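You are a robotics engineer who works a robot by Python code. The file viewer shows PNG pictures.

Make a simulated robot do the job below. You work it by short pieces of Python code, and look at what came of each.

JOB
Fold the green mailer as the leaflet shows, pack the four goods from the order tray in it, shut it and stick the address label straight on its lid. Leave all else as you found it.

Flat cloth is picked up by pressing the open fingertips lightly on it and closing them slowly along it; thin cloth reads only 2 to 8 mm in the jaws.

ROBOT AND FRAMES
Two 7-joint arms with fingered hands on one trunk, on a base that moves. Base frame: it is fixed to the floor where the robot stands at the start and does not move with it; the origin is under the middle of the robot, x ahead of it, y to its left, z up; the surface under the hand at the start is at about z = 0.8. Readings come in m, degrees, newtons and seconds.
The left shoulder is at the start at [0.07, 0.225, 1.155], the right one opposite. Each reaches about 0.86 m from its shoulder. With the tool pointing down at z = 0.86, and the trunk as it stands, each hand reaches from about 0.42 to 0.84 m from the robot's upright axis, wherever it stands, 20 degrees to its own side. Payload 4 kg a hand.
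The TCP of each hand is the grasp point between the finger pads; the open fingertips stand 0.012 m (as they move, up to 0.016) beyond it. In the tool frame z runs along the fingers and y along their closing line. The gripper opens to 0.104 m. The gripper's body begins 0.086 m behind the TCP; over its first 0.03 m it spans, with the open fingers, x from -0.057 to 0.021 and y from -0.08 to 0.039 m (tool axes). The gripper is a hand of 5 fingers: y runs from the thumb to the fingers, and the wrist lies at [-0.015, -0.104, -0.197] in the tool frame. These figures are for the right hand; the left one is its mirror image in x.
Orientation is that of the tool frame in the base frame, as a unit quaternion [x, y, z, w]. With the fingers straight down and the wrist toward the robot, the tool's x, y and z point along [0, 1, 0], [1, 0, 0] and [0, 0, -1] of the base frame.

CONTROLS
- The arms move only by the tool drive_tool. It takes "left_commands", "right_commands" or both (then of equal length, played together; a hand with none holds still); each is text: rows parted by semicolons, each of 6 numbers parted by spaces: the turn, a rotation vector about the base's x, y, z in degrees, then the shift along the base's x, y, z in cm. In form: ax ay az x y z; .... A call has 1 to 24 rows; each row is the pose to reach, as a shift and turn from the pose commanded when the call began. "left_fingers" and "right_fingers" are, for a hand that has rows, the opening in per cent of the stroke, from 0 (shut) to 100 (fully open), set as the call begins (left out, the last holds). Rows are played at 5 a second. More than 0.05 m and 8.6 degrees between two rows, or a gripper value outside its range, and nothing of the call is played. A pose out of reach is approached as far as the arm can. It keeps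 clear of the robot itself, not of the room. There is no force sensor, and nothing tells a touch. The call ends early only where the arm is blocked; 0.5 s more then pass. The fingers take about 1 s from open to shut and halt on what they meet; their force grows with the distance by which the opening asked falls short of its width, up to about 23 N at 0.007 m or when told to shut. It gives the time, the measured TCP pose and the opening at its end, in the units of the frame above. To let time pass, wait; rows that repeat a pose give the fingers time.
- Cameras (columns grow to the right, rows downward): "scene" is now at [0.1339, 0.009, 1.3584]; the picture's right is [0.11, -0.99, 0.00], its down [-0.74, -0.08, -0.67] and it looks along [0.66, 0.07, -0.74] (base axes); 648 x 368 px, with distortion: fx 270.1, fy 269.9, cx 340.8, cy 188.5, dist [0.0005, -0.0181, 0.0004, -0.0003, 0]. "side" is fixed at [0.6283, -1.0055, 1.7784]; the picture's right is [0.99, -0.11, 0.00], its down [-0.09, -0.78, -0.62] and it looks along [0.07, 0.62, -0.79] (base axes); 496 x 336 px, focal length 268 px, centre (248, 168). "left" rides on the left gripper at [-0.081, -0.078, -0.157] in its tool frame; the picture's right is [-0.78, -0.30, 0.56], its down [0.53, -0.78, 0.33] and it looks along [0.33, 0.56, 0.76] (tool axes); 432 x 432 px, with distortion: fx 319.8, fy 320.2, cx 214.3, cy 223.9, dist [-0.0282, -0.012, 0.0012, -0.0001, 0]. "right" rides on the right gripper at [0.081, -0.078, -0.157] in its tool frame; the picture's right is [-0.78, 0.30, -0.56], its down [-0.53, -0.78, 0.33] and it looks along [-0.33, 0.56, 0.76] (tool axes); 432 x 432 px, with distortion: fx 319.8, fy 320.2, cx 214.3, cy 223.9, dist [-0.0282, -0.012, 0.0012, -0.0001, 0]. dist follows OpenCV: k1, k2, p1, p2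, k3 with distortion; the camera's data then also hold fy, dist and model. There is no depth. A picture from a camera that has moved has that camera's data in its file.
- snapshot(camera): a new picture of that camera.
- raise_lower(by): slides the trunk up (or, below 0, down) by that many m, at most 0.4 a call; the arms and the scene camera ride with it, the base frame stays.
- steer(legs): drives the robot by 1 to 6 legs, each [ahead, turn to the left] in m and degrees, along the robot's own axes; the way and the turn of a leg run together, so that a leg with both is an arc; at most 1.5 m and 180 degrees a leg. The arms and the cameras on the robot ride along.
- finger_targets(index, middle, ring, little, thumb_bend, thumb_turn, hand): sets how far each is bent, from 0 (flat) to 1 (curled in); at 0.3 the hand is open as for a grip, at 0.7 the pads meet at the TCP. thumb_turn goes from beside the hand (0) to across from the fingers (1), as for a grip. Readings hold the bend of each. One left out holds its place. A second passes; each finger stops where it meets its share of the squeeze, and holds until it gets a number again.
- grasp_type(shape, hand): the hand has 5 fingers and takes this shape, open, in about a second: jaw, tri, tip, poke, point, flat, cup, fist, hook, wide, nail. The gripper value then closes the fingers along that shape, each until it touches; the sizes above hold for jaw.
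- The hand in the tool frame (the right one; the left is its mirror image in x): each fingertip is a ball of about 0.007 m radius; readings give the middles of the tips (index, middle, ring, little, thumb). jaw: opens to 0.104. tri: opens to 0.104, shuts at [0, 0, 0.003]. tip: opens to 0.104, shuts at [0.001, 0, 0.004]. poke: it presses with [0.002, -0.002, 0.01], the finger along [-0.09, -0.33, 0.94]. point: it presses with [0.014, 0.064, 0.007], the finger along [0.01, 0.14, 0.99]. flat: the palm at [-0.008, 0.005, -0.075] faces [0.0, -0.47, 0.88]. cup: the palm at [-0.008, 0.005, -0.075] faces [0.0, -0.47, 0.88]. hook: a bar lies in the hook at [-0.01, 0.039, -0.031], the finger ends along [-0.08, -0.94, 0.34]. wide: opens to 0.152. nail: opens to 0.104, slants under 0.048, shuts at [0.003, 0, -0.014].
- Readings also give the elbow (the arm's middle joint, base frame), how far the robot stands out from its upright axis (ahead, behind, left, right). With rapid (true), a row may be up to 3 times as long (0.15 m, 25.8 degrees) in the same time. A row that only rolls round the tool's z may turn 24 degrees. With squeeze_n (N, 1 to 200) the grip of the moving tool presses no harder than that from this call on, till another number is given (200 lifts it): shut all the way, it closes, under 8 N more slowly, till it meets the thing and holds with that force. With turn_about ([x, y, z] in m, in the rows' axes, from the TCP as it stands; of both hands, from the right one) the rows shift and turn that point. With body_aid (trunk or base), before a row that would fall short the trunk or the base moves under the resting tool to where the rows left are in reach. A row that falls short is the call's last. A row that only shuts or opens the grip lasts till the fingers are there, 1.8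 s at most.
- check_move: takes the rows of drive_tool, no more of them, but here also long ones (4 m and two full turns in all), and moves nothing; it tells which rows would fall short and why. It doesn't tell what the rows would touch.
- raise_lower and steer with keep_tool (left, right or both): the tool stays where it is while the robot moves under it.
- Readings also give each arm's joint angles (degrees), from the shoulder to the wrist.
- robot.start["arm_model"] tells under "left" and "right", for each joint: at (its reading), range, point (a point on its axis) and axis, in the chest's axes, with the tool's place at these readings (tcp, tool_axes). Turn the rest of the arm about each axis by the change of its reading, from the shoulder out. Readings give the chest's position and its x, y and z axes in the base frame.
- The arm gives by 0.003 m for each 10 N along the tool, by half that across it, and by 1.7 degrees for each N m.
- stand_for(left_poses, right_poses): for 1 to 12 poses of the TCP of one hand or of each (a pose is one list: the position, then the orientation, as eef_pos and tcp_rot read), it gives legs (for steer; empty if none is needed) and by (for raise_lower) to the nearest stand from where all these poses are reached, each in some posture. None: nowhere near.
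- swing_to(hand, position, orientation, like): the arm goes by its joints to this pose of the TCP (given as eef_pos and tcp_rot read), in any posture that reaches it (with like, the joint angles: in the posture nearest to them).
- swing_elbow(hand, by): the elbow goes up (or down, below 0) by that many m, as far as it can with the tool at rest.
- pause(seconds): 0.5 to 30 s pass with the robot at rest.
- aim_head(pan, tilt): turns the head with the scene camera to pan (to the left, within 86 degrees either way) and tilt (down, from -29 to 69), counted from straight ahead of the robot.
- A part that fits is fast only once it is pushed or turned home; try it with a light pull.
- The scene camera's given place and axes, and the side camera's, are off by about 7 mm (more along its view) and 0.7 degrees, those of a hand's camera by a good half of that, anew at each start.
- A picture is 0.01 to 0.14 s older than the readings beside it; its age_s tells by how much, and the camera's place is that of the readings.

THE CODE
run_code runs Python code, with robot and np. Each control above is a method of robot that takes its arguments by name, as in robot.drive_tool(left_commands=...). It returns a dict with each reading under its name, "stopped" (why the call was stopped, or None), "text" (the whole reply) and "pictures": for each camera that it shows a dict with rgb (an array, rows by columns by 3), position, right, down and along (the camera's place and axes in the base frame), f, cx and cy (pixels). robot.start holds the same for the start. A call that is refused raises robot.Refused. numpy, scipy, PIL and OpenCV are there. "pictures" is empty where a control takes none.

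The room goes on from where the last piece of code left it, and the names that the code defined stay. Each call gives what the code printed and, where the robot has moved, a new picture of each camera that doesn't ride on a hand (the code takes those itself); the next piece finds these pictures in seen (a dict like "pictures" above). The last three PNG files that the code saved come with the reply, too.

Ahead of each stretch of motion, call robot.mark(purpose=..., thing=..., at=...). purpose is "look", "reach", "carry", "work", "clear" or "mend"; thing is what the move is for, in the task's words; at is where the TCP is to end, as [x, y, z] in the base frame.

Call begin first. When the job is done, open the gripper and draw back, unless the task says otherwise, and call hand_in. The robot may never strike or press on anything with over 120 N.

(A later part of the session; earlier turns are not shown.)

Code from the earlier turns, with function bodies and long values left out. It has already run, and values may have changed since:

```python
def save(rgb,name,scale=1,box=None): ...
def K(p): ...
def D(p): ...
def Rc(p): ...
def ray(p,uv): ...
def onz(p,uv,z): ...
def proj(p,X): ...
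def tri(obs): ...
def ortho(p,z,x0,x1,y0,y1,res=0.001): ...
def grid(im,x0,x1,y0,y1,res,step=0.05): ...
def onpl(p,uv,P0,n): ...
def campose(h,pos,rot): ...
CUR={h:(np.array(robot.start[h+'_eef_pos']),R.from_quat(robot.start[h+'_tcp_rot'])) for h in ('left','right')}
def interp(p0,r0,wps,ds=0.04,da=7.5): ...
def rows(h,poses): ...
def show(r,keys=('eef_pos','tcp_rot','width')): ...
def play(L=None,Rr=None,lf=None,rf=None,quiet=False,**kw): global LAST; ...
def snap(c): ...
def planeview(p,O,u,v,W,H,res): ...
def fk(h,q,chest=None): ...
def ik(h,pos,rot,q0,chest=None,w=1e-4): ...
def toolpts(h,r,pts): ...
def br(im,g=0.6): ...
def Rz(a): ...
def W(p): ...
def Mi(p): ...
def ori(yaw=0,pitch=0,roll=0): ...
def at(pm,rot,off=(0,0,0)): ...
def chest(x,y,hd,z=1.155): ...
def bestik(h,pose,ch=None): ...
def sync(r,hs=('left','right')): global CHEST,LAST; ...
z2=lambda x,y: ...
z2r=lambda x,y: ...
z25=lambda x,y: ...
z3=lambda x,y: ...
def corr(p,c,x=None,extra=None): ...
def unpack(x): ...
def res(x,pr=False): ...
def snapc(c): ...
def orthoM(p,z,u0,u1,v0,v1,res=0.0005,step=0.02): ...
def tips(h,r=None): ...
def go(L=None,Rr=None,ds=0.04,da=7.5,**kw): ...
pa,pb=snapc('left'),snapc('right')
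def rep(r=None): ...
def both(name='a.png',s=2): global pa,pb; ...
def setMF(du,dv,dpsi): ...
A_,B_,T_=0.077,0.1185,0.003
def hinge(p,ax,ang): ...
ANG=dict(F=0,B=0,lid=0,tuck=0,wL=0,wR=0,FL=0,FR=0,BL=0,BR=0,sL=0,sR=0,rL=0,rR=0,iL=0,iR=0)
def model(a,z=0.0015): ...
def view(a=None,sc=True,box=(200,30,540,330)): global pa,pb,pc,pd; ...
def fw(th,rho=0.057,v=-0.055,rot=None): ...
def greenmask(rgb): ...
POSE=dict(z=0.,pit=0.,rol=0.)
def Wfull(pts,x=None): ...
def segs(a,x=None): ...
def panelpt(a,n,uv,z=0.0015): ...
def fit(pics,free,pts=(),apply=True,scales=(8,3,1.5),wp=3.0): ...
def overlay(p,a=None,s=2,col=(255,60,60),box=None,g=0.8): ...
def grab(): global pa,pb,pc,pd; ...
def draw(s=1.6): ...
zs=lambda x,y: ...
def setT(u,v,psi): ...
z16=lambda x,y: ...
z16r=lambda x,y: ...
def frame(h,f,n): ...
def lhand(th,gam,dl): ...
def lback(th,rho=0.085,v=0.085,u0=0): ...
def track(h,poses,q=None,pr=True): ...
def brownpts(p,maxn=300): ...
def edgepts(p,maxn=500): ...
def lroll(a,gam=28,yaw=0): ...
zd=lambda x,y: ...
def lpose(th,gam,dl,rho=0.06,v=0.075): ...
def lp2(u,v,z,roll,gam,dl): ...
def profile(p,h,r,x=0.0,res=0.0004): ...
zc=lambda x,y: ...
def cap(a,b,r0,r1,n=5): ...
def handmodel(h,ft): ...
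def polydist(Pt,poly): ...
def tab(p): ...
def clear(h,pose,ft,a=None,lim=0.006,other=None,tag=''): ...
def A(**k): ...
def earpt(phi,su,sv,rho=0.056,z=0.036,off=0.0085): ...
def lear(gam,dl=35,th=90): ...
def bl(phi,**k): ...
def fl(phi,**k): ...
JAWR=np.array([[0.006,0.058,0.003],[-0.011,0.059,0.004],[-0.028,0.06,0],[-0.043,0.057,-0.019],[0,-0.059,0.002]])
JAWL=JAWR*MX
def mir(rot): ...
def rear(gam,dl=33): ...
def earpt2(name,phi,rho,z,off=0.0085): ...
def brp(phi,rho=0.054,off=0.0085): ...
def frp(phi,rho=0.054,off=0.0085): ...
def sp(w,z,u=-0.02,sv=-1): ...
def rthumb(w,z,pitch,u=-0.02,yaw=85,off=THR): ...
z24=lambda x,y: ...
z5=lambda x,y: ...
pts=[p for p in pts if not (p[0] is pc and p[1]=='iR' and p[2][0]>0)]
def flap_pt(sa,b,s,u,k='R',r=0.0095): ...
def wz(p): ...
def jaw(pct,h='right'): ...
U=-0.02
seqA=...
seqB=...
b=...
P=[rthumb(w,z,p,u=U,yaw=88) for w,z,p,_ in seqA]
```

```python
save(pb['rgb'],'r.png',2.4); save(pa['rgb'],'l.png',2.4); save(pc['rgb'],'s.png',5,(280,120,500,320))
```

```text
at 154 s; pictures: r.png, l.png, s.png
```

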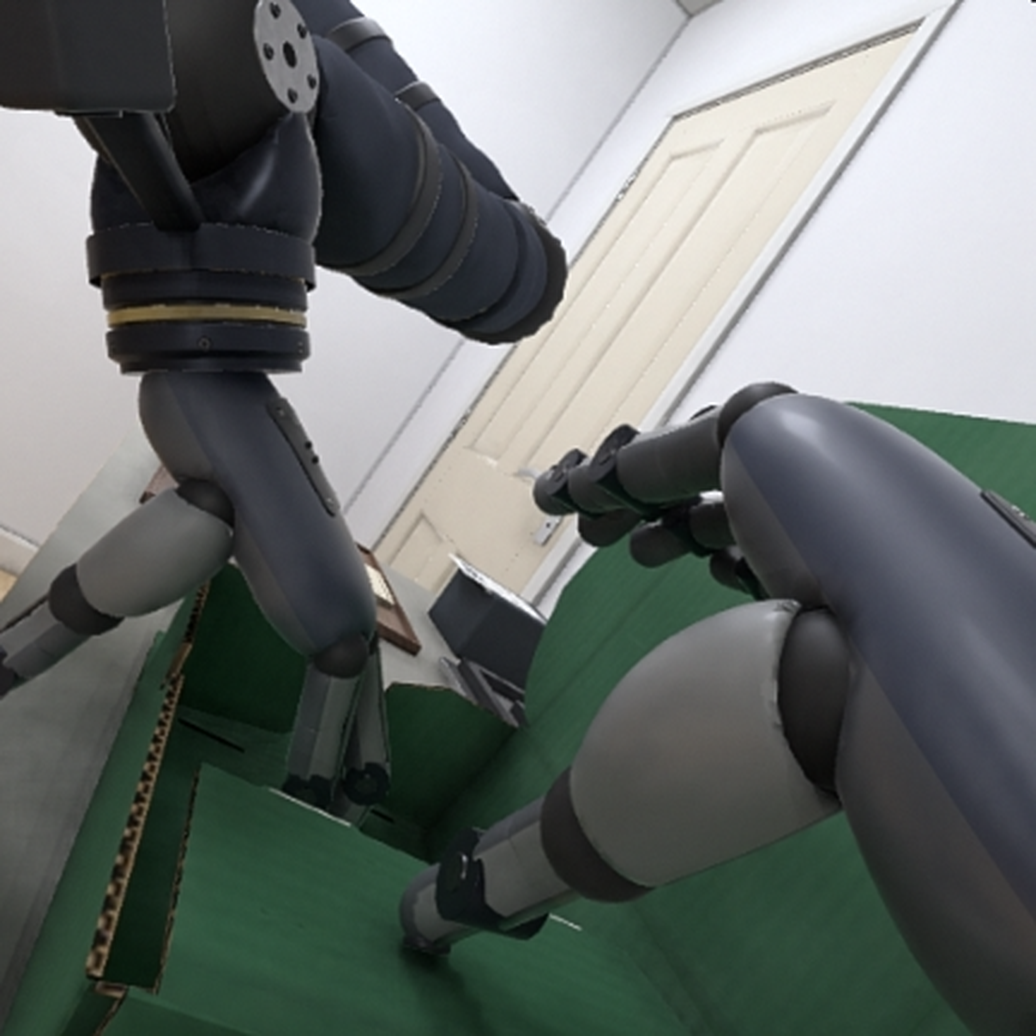

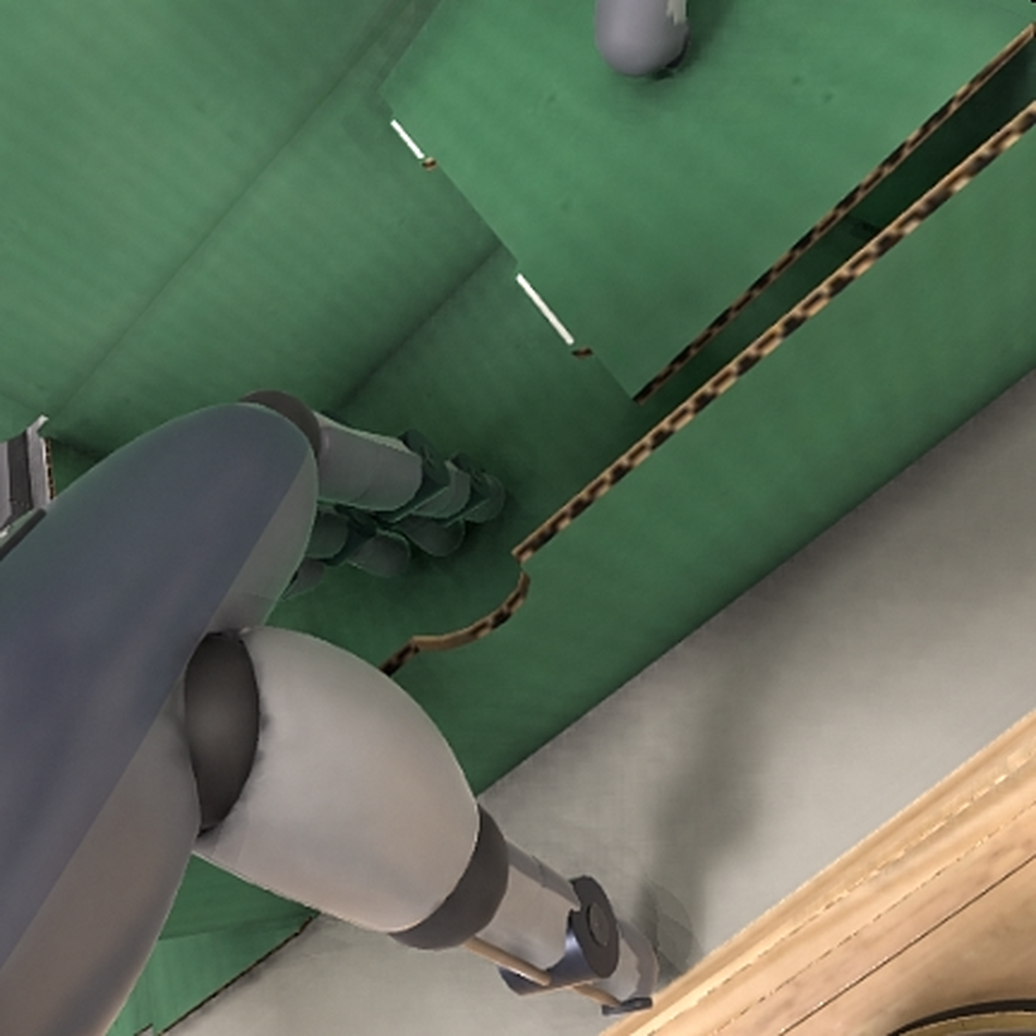

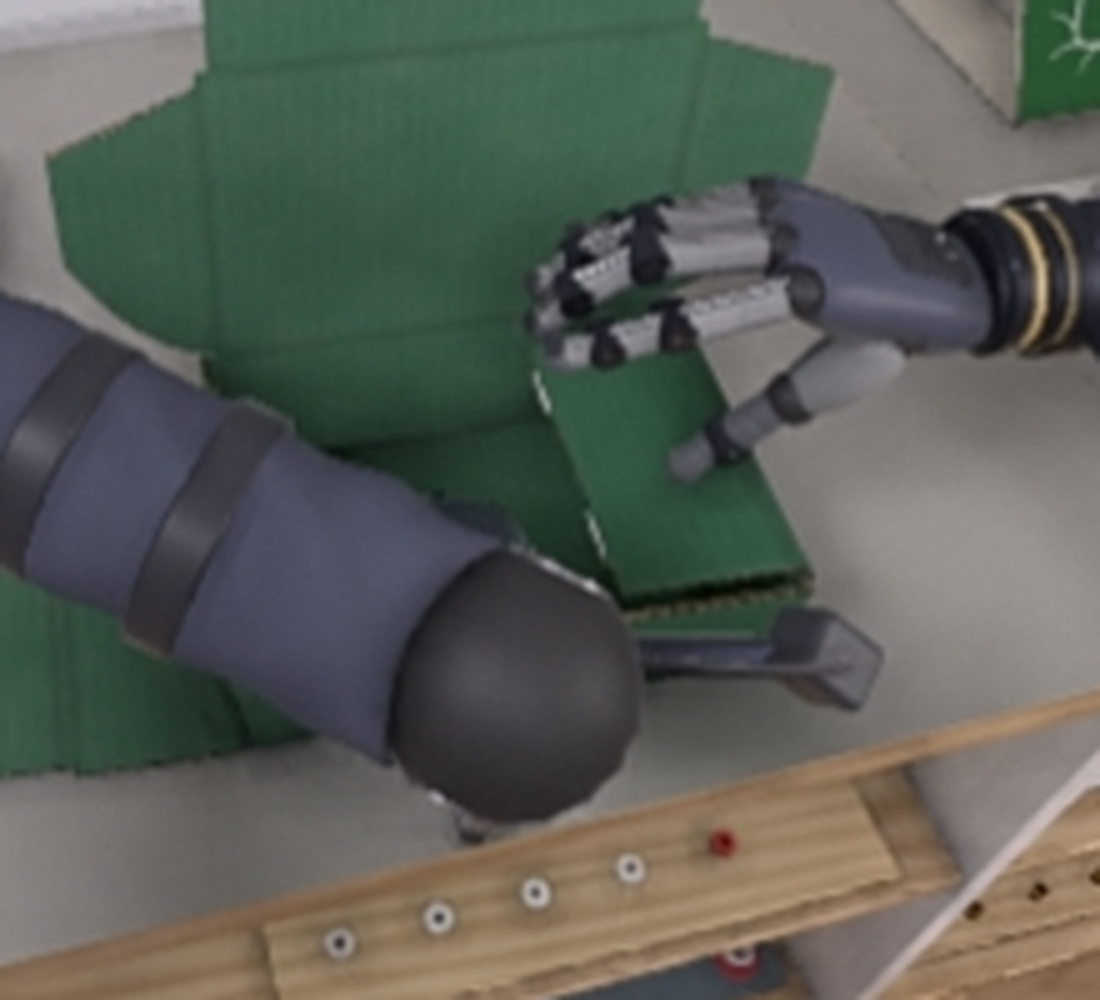

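```python
pts=[(pb,'iR',(-0.0705,-0.2695,0),z24(201,764)),(pb,'sR',(-0.078,-0.192),z24(97,986)),(pb,'F',(-0.15,-0.1155),z24(94,977)),(pb,'iR',(-0.074,-0.1985,0),z24(158,993)),
(pa,'iR',(-0.0705,-0.2695,0),z24(633,400)),(pa,'iR',(0.0705,-0.2695,0),z24(381,93)),
(pa,'F',(-0.15,-0.011),z24(516,553)),(pa,'F',(-0.15,0.011),z24(414,643)),(pc,'B',(0.1505,0.1155),z5(203,357)),(pc,'wR',(0.271,-0.1715),z5(833,70)),(pc,'wL',(0.271,0.1715),z5(49,160))]
d=fit([pa,pb,pc],['u','v','psi','F','B','lid','sR','rR','iR'],pts,apply=True,wp=4)
draw(); print(np.round(tips('right')*1000,1))
```

```text
{'u': -1.8, 'v': -1.2, 'psi': -0.0, 'F': 86.6, 'B': 81.4, 'lid': 2.7, 'sR': 91.2, 'rR': 127.3, 'iR': -36.8}
  resid sR (-0.078, -0.192) [11.1 -3.1]
  resid F (-0.15, -0.1155) [ 3.2 -4.4]
  resid iR (-0.074, -0.1985, 0) [-5.  -7.8]
  resid iR (-0.0705, -0.2695, 0) [ 7.4 -2.4]
  resid iR (0.0705, -0.2695, 0) [ 2.9 -4.2]
  resid F (-0.15, -0.011) [2.9 1.3]
  resid F (-0.15, 0.011) [ 3.6 -0.6]
box in table frame [-52.4   0.4] -4.3
[[-21.6 -11.8 171.1]
 [ -4.5 -10.5 171.7]
 [ 11.2 -14.  173.5]
 [ 26.  -31.  182.2]
 [-17.9 -79.6  82.5]]
at 154 s; pictures: a.png, b.png
```

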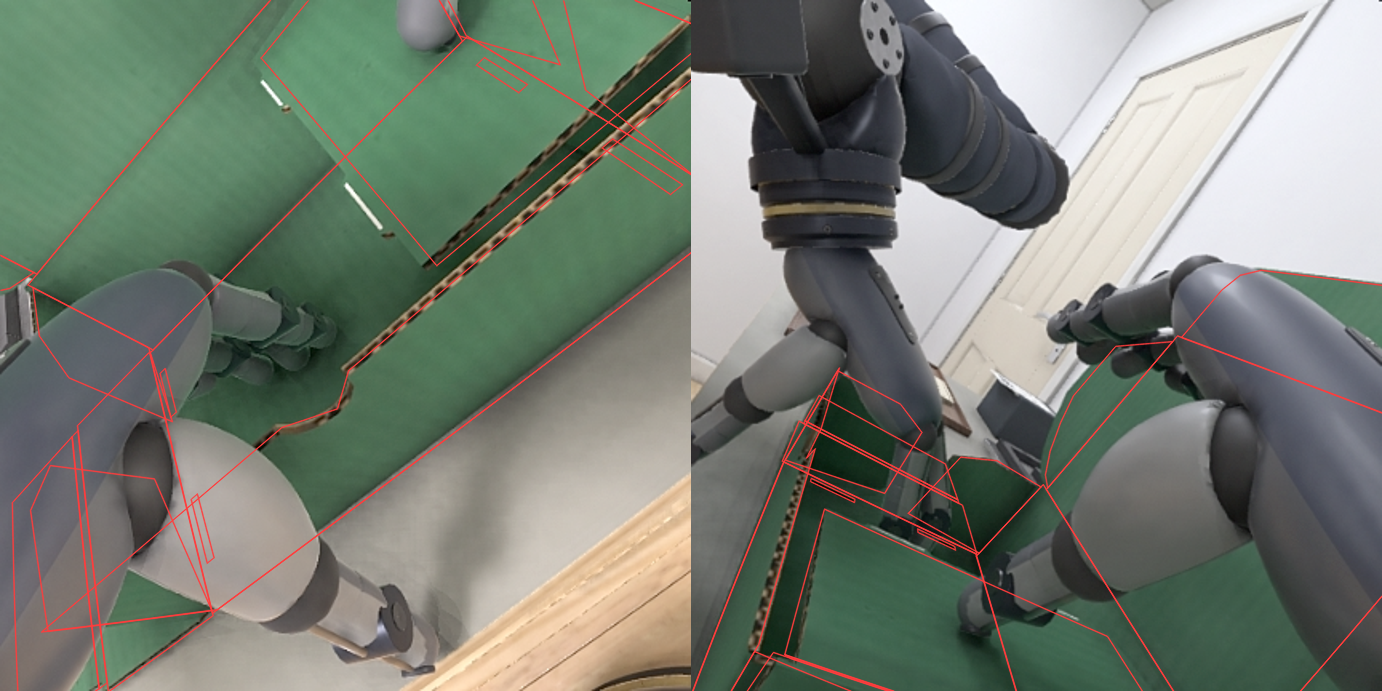

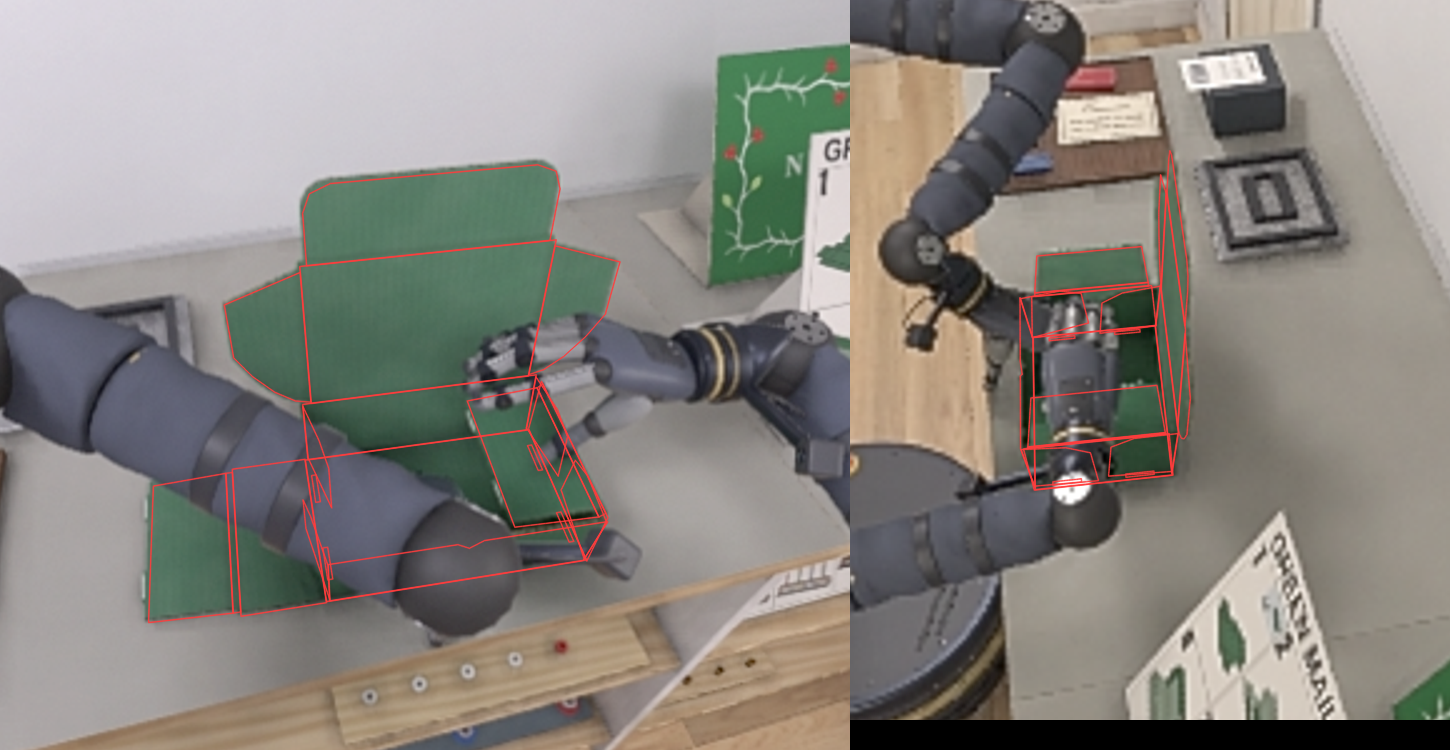

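```python
def T2(p1,x1,p2,x2):
    r=tri([(p1,x1),(p2,x2)]); return r
for nm,a_,b_ in(('flap tip front',(633,400),(201,764)),('notch r',(516,553),(168,686)),('tab1 near',(572,343),(272,789)),('tab1 far',(519,276),(350,826)),('tab2 far',(392,121),(580,928))):
    r=T2(pa,z24(*a_),pb,z24(*b_)); print(nm,np.round(Mi(r[0] if isinstance(r,tuple) else r)*1000,1), r[1] if isinstance(r,tuple) else '')
save(pb['rgb'],'r.png',6,(20,280,200,432)); save(pd['rgb'],'sd.png',10,(180,100,260,200))
```

```text
flap tip front [-68.9 -38.4  68.4] [array([2.5, 2. ]), array([ 2.2, -0.6])]
notch r [-81.1 -10.3  70.9] [array([6.5, 5. ]), array([ 5. , -1.2])]
tab1 near [-50.2 -36.4  69. ] [array([1.7, 1.5]), array([ 1.5, -0.6])]
tab1 far [-26.8 -36.3  68.8] [array([1.7, 1.5]), array([ 1.5, -0.8])]
tab2 far [ 55.4 -35.5  68.8] [array([1.1, 1. ]), array([ 0.9, -0.7])]
at 154 s; pictures: r.png, sd.png
```

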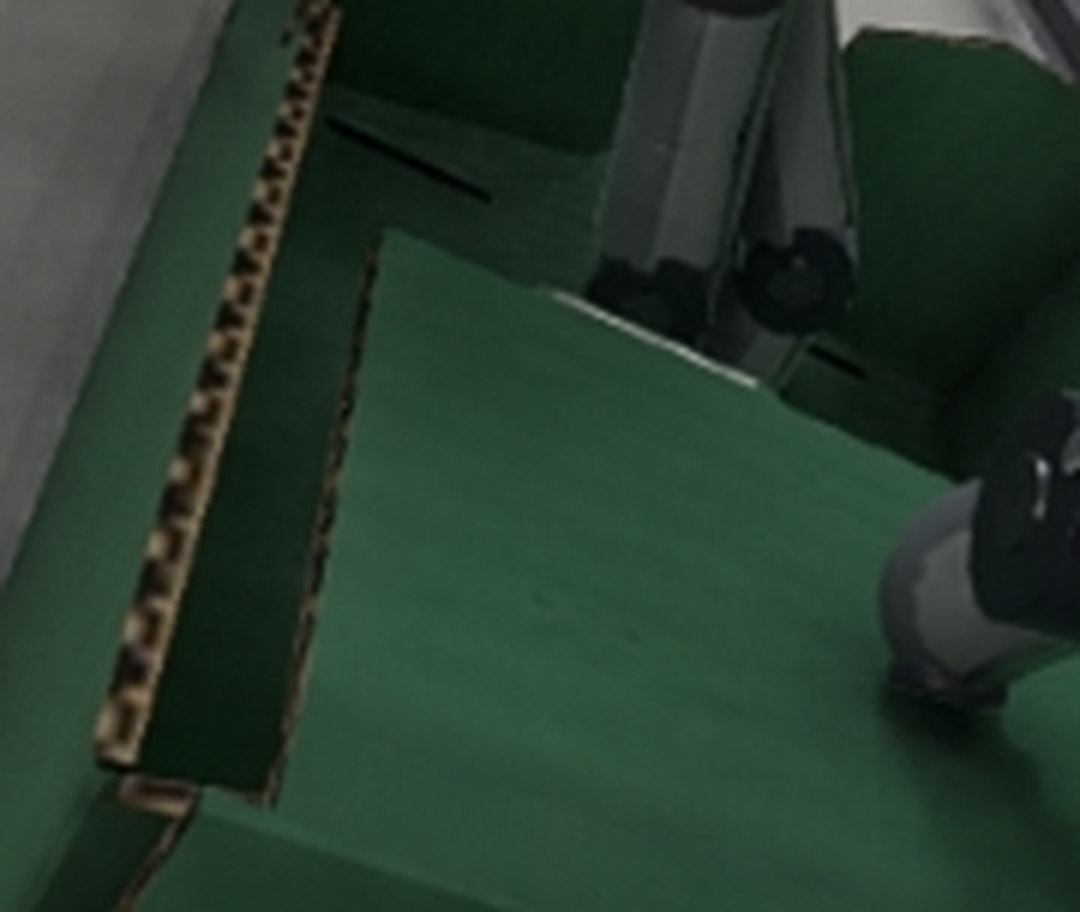

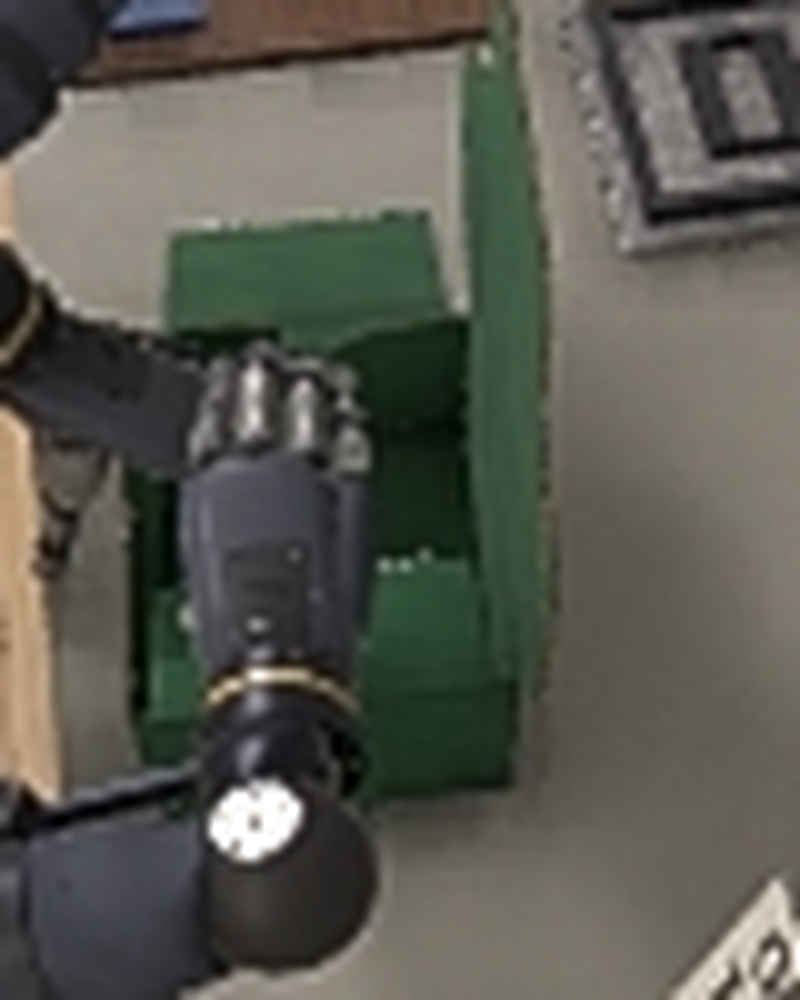

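```python
seqB=[(-0.02,0.103,54),(0.018,0.108,57),(0.05,0.085,60),(0.052,0.052,60)]
P=[rthumb(w,z,p,u=U,yaw=88) for w,z,p in seqB]
robot.mark(purpose='reach',thing='green mailer: right side wall',at=[float(x) for x in P[-1][0]])
go(None,P,ds=0.045)
grab(); ANG.update(sR=62,rR=32,iR=32,B=83,lid=0); draw(); rep(); save(pb['rgb'],'r.png',2.4)
```

```text
t 155.3 stopped None
  left [ 0.4742 -0.1422  0.8146] err mm [ 6.1 -2.   6.8] deg [-0.1 -2.1  0.1] w 0.1037 q [79.5, 9.9, -106.8, 114.8, 39.7, -95.3, 118.4]
  right [ 0.5272 -0.3093  0.904 ] err mm [ 0.1 -0.6 -0.1] deg [ 0.  -0.2 -0.2] w 0.1036 q [41.7, 32.7, -31.7, 54.8, 140.5, -101.1, -93.0]
left tips M [[-10.9, 11.4, 11.7], [-8.3, 28.1, 11.2], [-126.3, 33.1, 12.0]] tool [[-6.0, 58.3, 3.0], [10.9, 58.7, 3.5], [0.4, -59.0, 2.5]] [0.3, 0.31, 0.3, 0.3, 0.3, 0.97]
right tips M [[-23.7, -111.3, 152.8], [-6.7, -110.2, 153.7], [-20.0, -172.4, 51.4]] tool [[5.8, 58.2, 3.1], [-11.2, 59.8, 4.2], [0.2, -60.1, 1.1]] [0.3, 0.3, 0.3, 0.31, 0.29, 0.97]
at 155 s; pictures: scene, side, a.png, b.png, r.png
```

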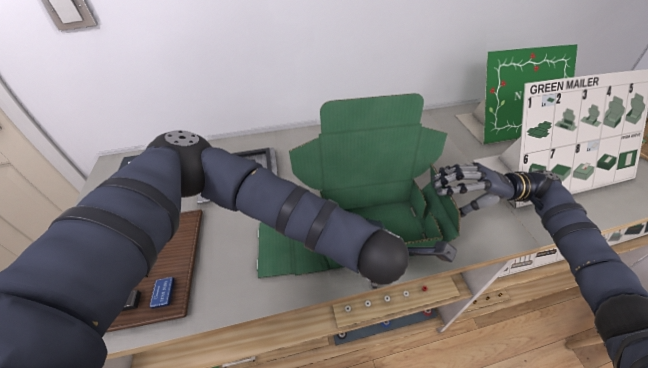

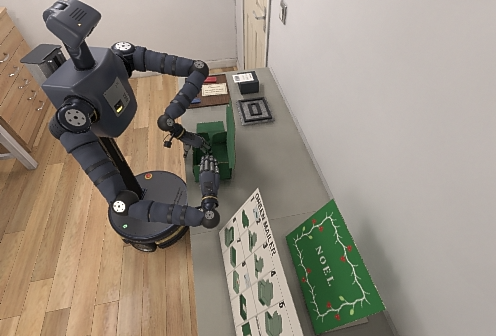

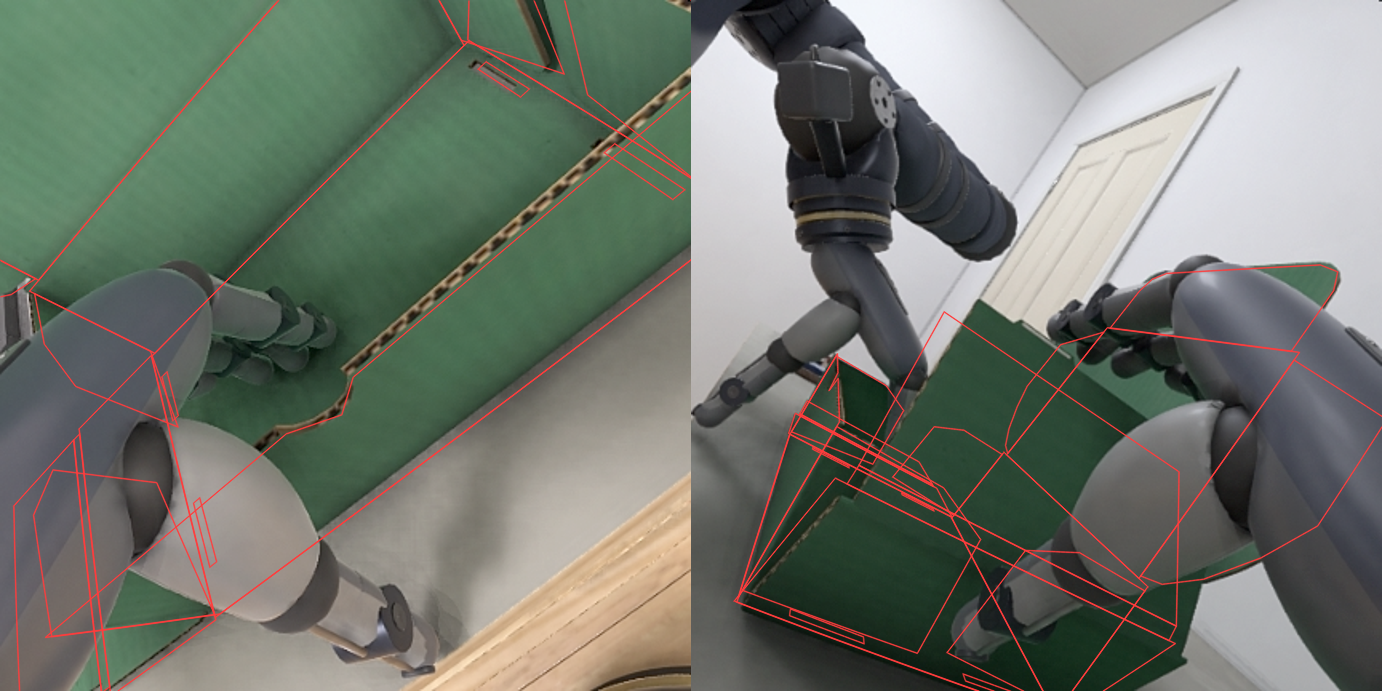

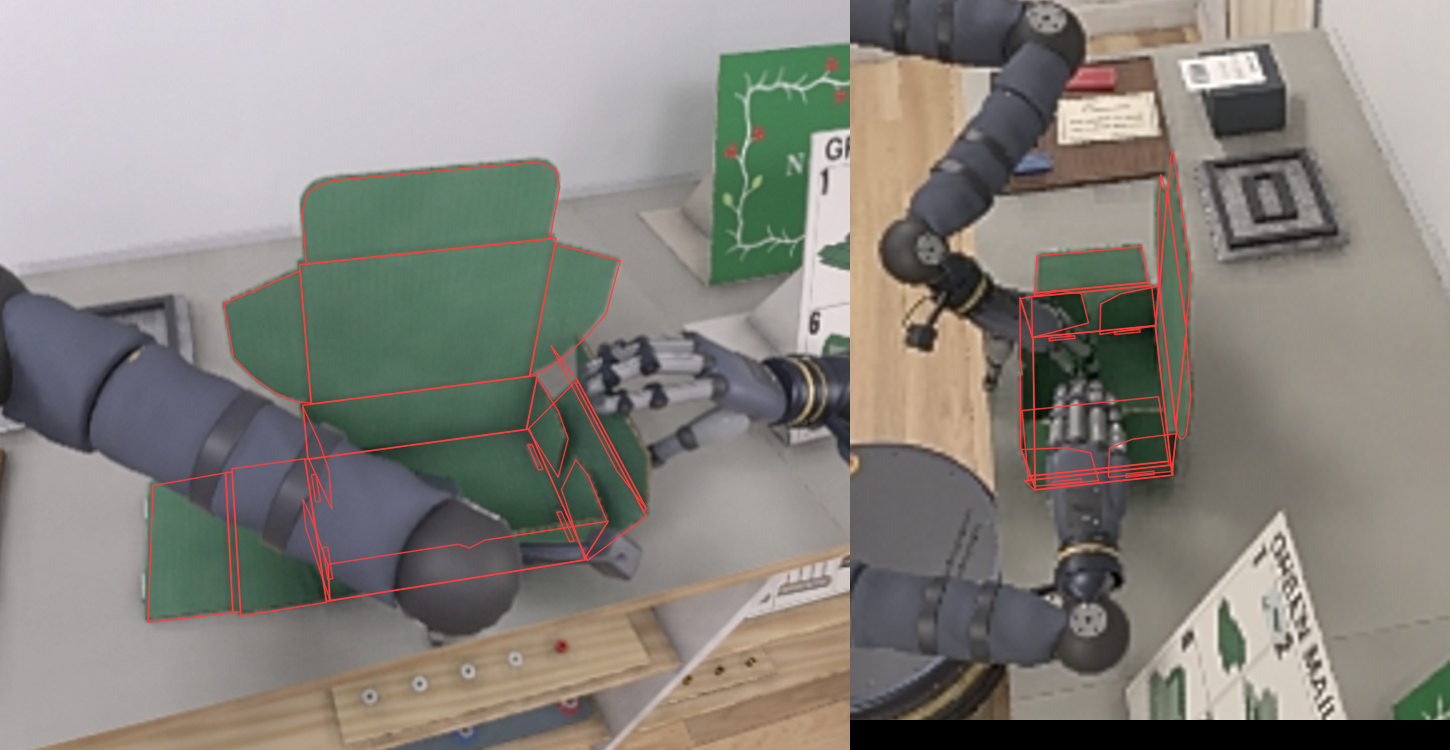

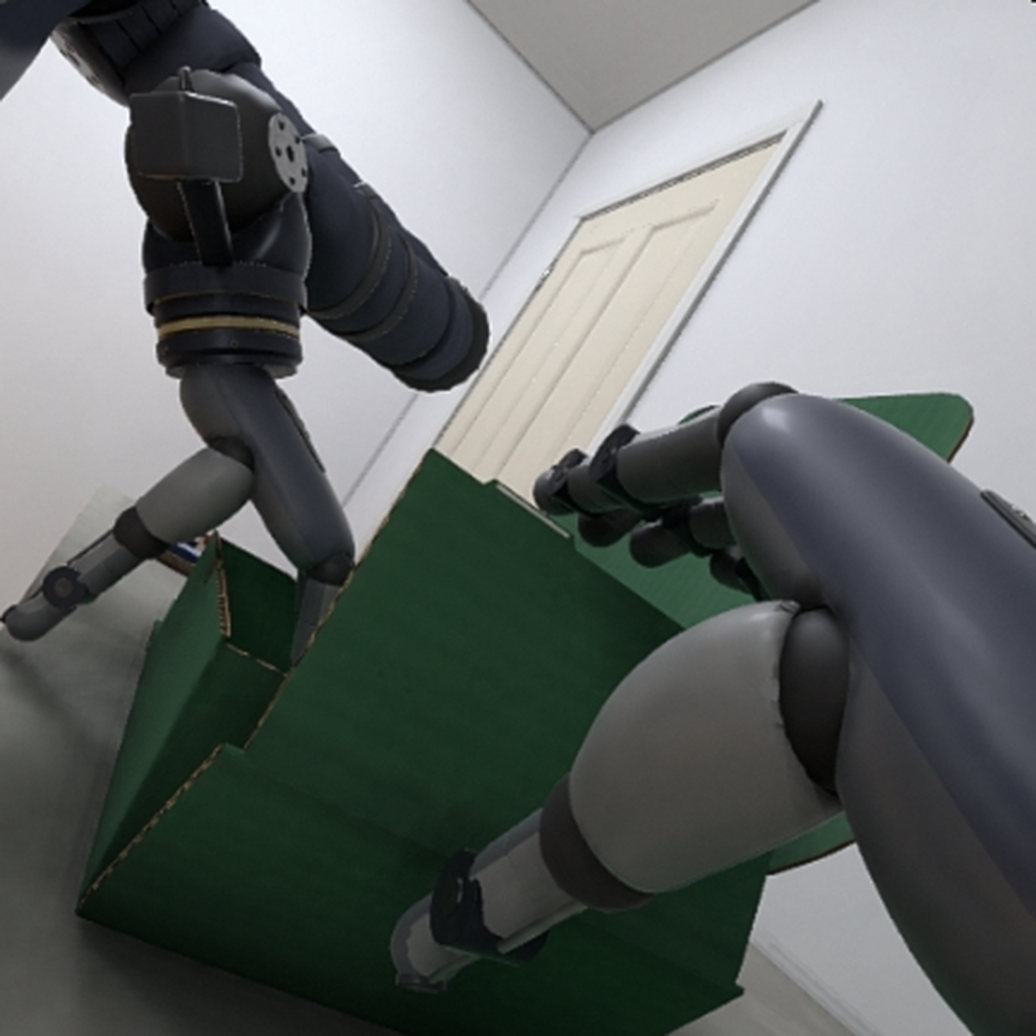

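```python
setT(-50.0,1.2,-4.3)
pts=[(pb,'iR',(-0.0705,-0.2695,0),z24(433,448)),(pb,'sR',(-0.078,-0.192,0),z24(223,745)),(pb,'sR',(0.078,-0.192,0),z24(743,990)),(pb,'F',(-0.15,-0.1155,0),z24(224,642)),(pb,'iR',(-0.074,-0.1985,0),z24(244,750)),(pb,'base',(-0.078,-0.119,0.001),z24(78,912)),
(pa,'F',(-0.15,-0.011),z16(343,369)),(pa,'F',(-0.15,0.011),z16(276,428))]
d=fit([pa,pb,pc],['u','v','psi','F','sR','rR','iR'],pts,apply=True,wp=4)
draw(); print(np.round(tips('right')*1000,1)); print('tip',wz(panelpt(ANG,'iR',(0,-0.272))))
```

```text
{'u': 1.3, 'v': -0.4, 'psi': -0.4, 'F': 86.5, 'sR': 58.2, 'rR': -32.6, 'iR': 77.0}
  resid iR (-0.0705, -0.2695, 0) [1.7 3.6]
  resid F (-0.15, -0.1155, 0) [ 1.  -3.4]
  resid base (-0.078, -0.119, 0.001) [-1.2 -2.5]
box in table frame [-48.7   0.7] -4.7
[[ -26.5 -112.2  152.8]
 [  -9.4 -110.9  153.7]
 [   6.3 -114.5  155.1]
 [  21.1 -132.6  161.3]
 [ -22.3 -173.2   51.4]]
tip [ 28.4 138.5]
at 155 s; pictures: a.png, b.png
```

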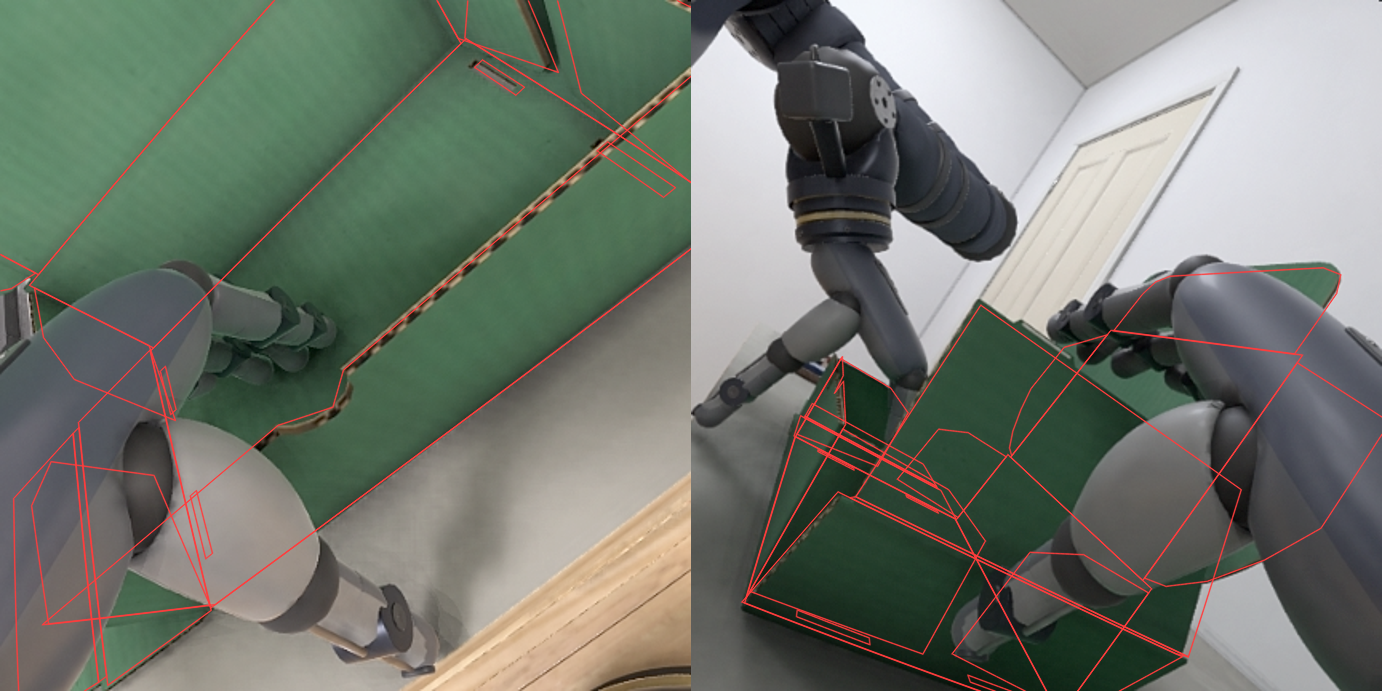

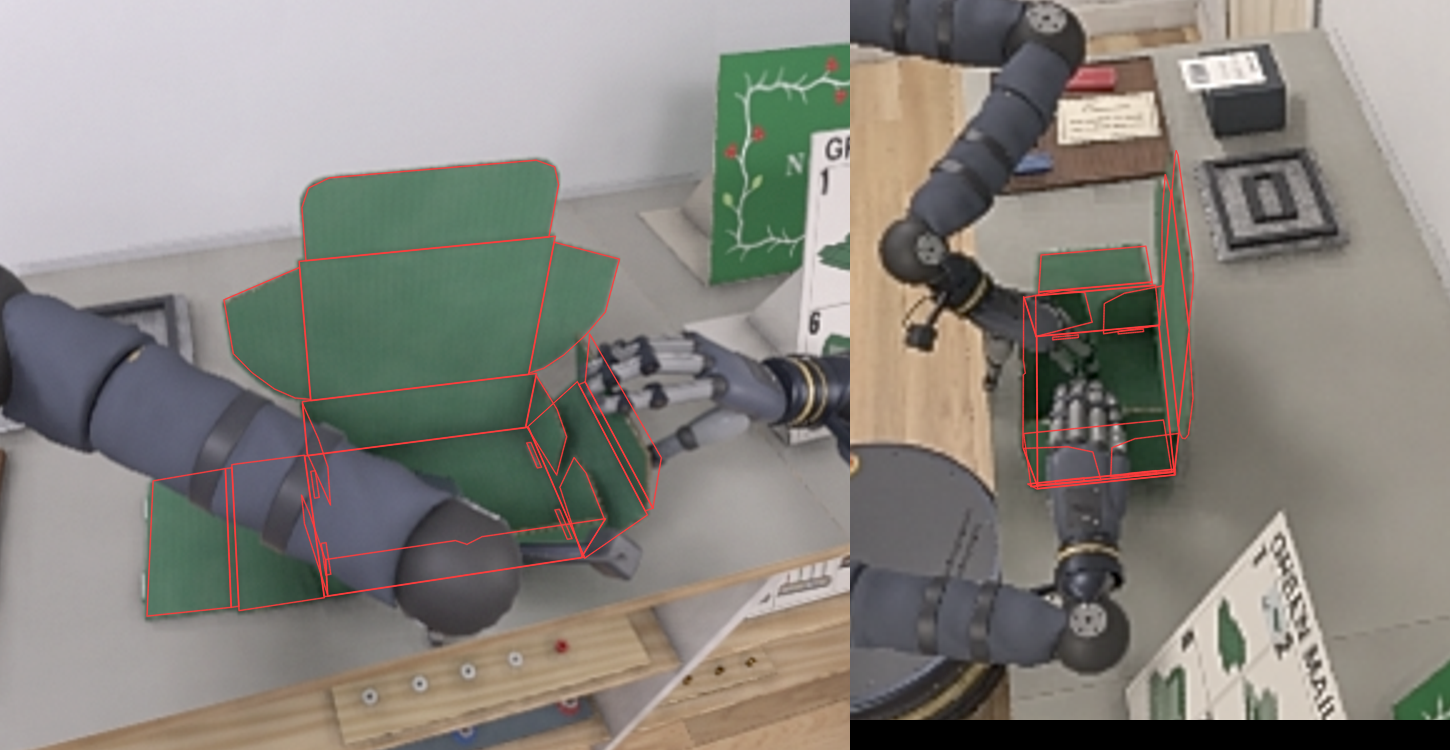

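```python
ANG.update(rR=24,iR=24)
def rth(w,z,p,pct,u=U,yaw=89): return at(sp(w,z,u),ori(yaw,p),jaw(pct)[4])
s1=[rth(0.031,0.056,62,100),rth(0.010,0.057,62,100)]
s2=[rth(0.010,0.057,61,72),rth(0.010,0.056,58,50),rth(0.010,0.055,51,45),rth(0.010,0.054,44,45),rth(0.010,0.053,37,45),rth(0.010,0.052,30,45),rth(0.010,0.051,23,45),rth(0.010,0.05,16,45),rth(0.010,0.048,9,45),rth(0.010,0.046,3,45)]
for P,pc_,b in ((s1[1],100,48),(s2[2],45,60),(s2[5],45,100),(s2[-1],45,130)):
    clear('right',P,jaw(pc_),A(sR=90,rR=b/2,iR=b/2),other=(CUR['left'],JAWL),tag=str(b))
track('right',s1+s2[::3])
```

```text
48 FR/thT -1; sR/thT 0
60 FR/thT -1; sR/thT 0; iR/idxT -3; iR/midT -3; iR/ringT 1
100 FR/thT -1; sR/thT 0; iR/idxT 1; iR/midT 0; iR/ringT 4
130 FR/th 1; FR/thT -1; sR/th 3; sR/thT 0; rR/th 6; iR/idxT -2; iR/midT -2; iR/ringT 1
[  41   30  -32   55  141 -100  -93] e0.000 elbow [-0.31 -0.28  0.15] wrist [-0.008 -0.347  0.109]
[ 39  30 -32  59 140 -97 -92] e0.000 elbow [-0.31 -0.27  0.14] wrist [-0.008 -0.326  0.11 ]
[ 40  30 -33  56 139 -98 -94] e0.000 elbow [-0.31 -0.27  0.14] wrist [-0.009 -0.332  0.101]
[ 42  34 -37  66 129 -91 -90] e0.000 elbow [-0.32 -0.29  0.16] wrist [-0.008 -0.32   0.146]
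[ 46  38 -44  78 113 -84 -79] e0.000 elbow [-0.32 -0.31  0.18] wrist [-0.007 -0.275  0.206]
[ 52  37 -52  87  96 -84 -66] e0.000 elbow [-0.3  -0.31  0.2 ] wrist [-0.006 -0.213  0.242]
at 155 s; pictures: none, as the robot has not moved
```

```python
robot.mark(purpose='work',thing='green mailer: right side wall and inner flap',at=[float(x) for x in s2[-1][0]])
go(None,[(p[0],p[1],1) for p in s1])
grab(); ANG.update(sR=90); draw(); rep()
```

```text
t 156.2 stopped None
  left [ 0.4741 -0.1421  0.8146] err mm [ 6.  -1.9  6.8] deg [-0.1 -2.1  0.1] w 0.1037 q [79.3, 9.9, -106.9, 114.7, 39.5, -95.3, 118.4]
  right [ 0.529  -0.2674  0.9119] err mm [0.6 0.3 1.9] deg [-0.3  0.1 -0.1] w 0.0971 q [39.5, 31.2, -32.8, 61.4, 141.5, -95.2, -91.3]
left tips M [[-14.7, 10.8, 11.7], [-12.2, 27.5, 11.2], [-130.3, 31.6, 12.0]] tool [[-6.0, 58.3, 3.0], [10.9, 58.7, 3.5], [0.4, -59.0, 2.5]] [0.3, 0.31, 0.3, 0.3, 0.3, 0.97]
right tips M [[-24.1, -71.8, 161.7], [-7.0, -70.4, 162.5], [-19.8, -129.8, 58.5]] tool [[5.8, 58.2, 3.1], [-11.2, 59.8, 4.2], [0.2, -60.1, 1.1]] [0.3, 0.3, 0.3, 0.31, 0.35, 0.97]
at 156 s; pictures: scene, side, a.png, b.png
```

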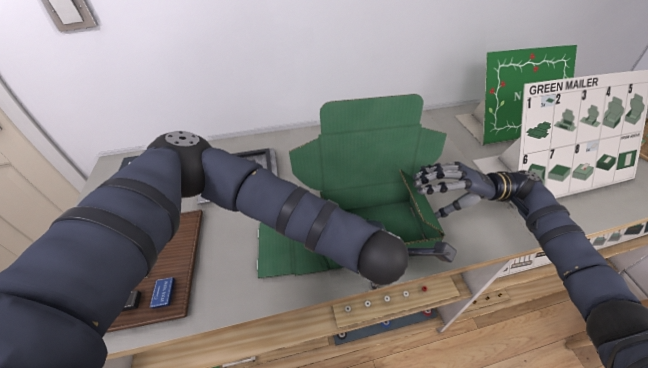

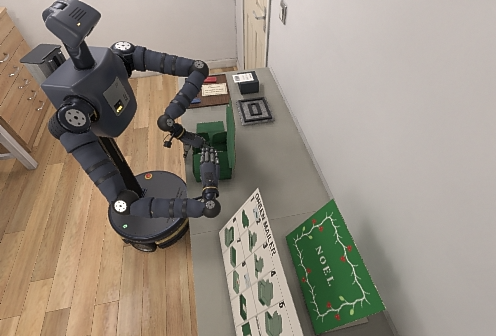

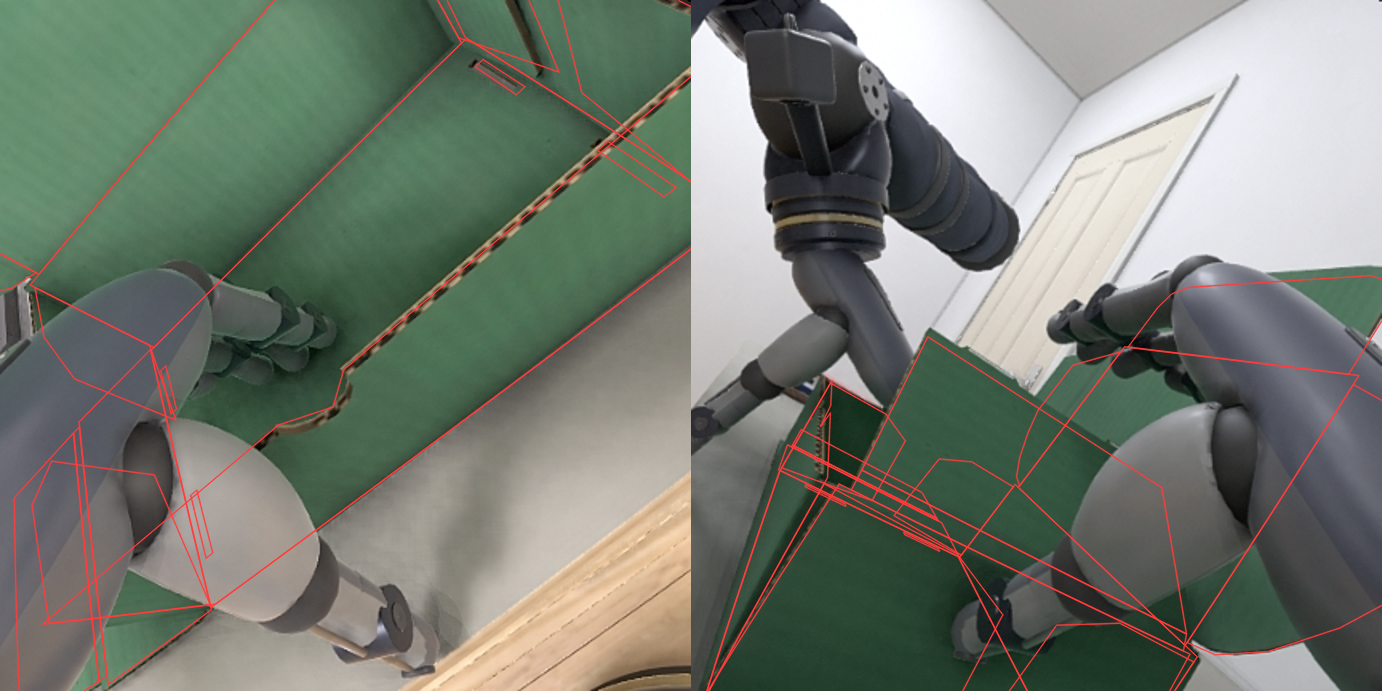

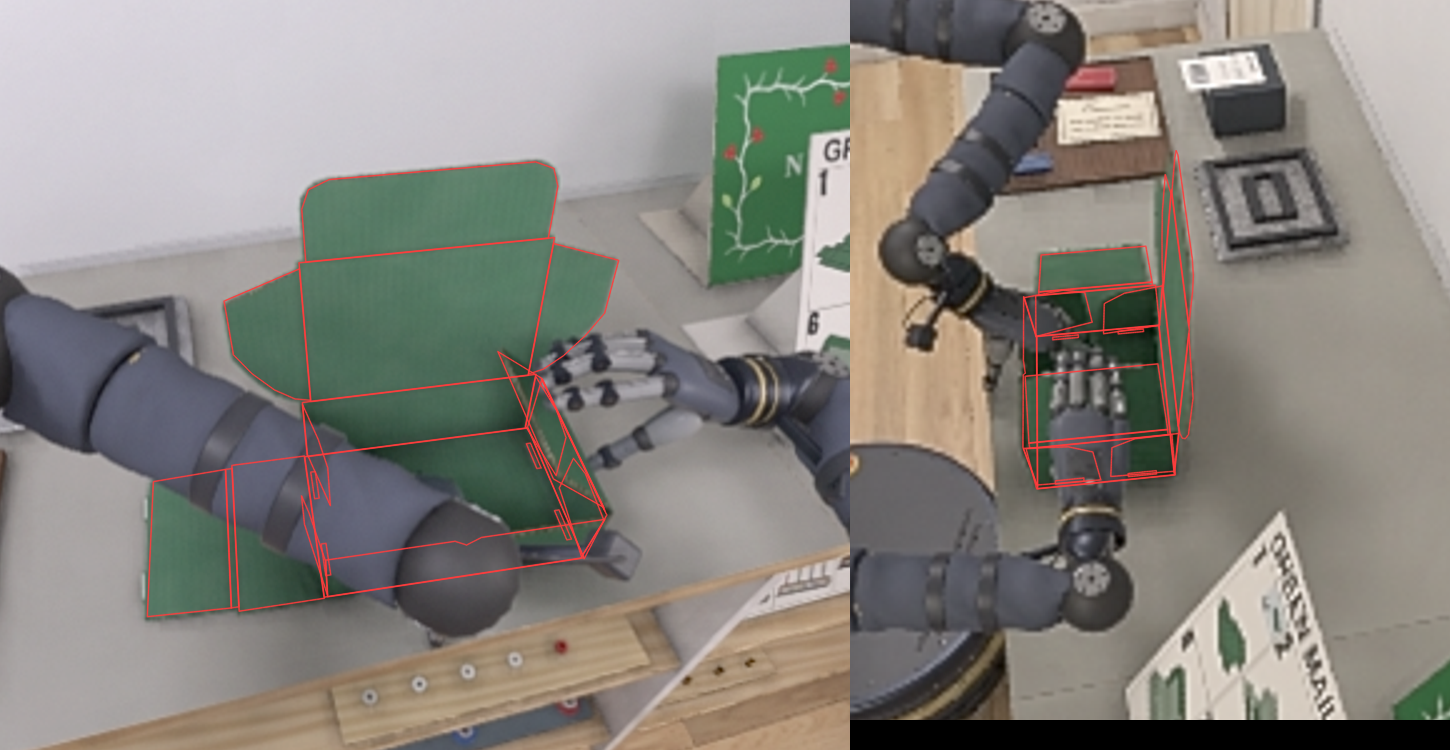

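```python
play(None,s2,rf=45,squeeze_n=20)
grab(); ANG.update(sR=90,rR=65,iR=65); draw(); rep()
```

```text
t 159.0 stopped None
  left [ 0.4732 -0.142   0.8142] err mm [ 5.1 -1.8  6.4] deg [-0.1 -2.1  0.1] w 0.1039 q [79.4, 9.8, -106.9, 114.8, 39.7, -95.5, 118.5]
  right [ 0.5295 -0.2602  0.8508] err mm [1.1 2.7 0.6] deg [ 0.6 -0.6  0.1] w 0.067 q [53.4, 38.5, -53.5, 88.4, 98.2, -81.9, -65.7]
left tips M [[-15.6, 10.9, 11.3], [-12.7, 27.7, 9.9], [-131.2, 31.7, 11.6]] tool [[-6.0, 58.3, 3.0], [11.0, 59.1, 4.4], [0.4, -59.0, 2.5]] [0.3, 0.3, 0.3, 0.3, 0.3, 0.97]
right tips M [[-23.1, -58.9, 48.6], [-6.5, -58.5, 48.8], [-19.7, -132.9, 43.9]] tool [[5.4, 35.9, 4.4], [-11.2, 36.5, 4.4], [0.8, -38.2, 4.5]] [0.48, 0.47, 0.46, 0.49, 0.41, 0.99]
at 159 s; pictures: scene, side, a.png, b.png
```

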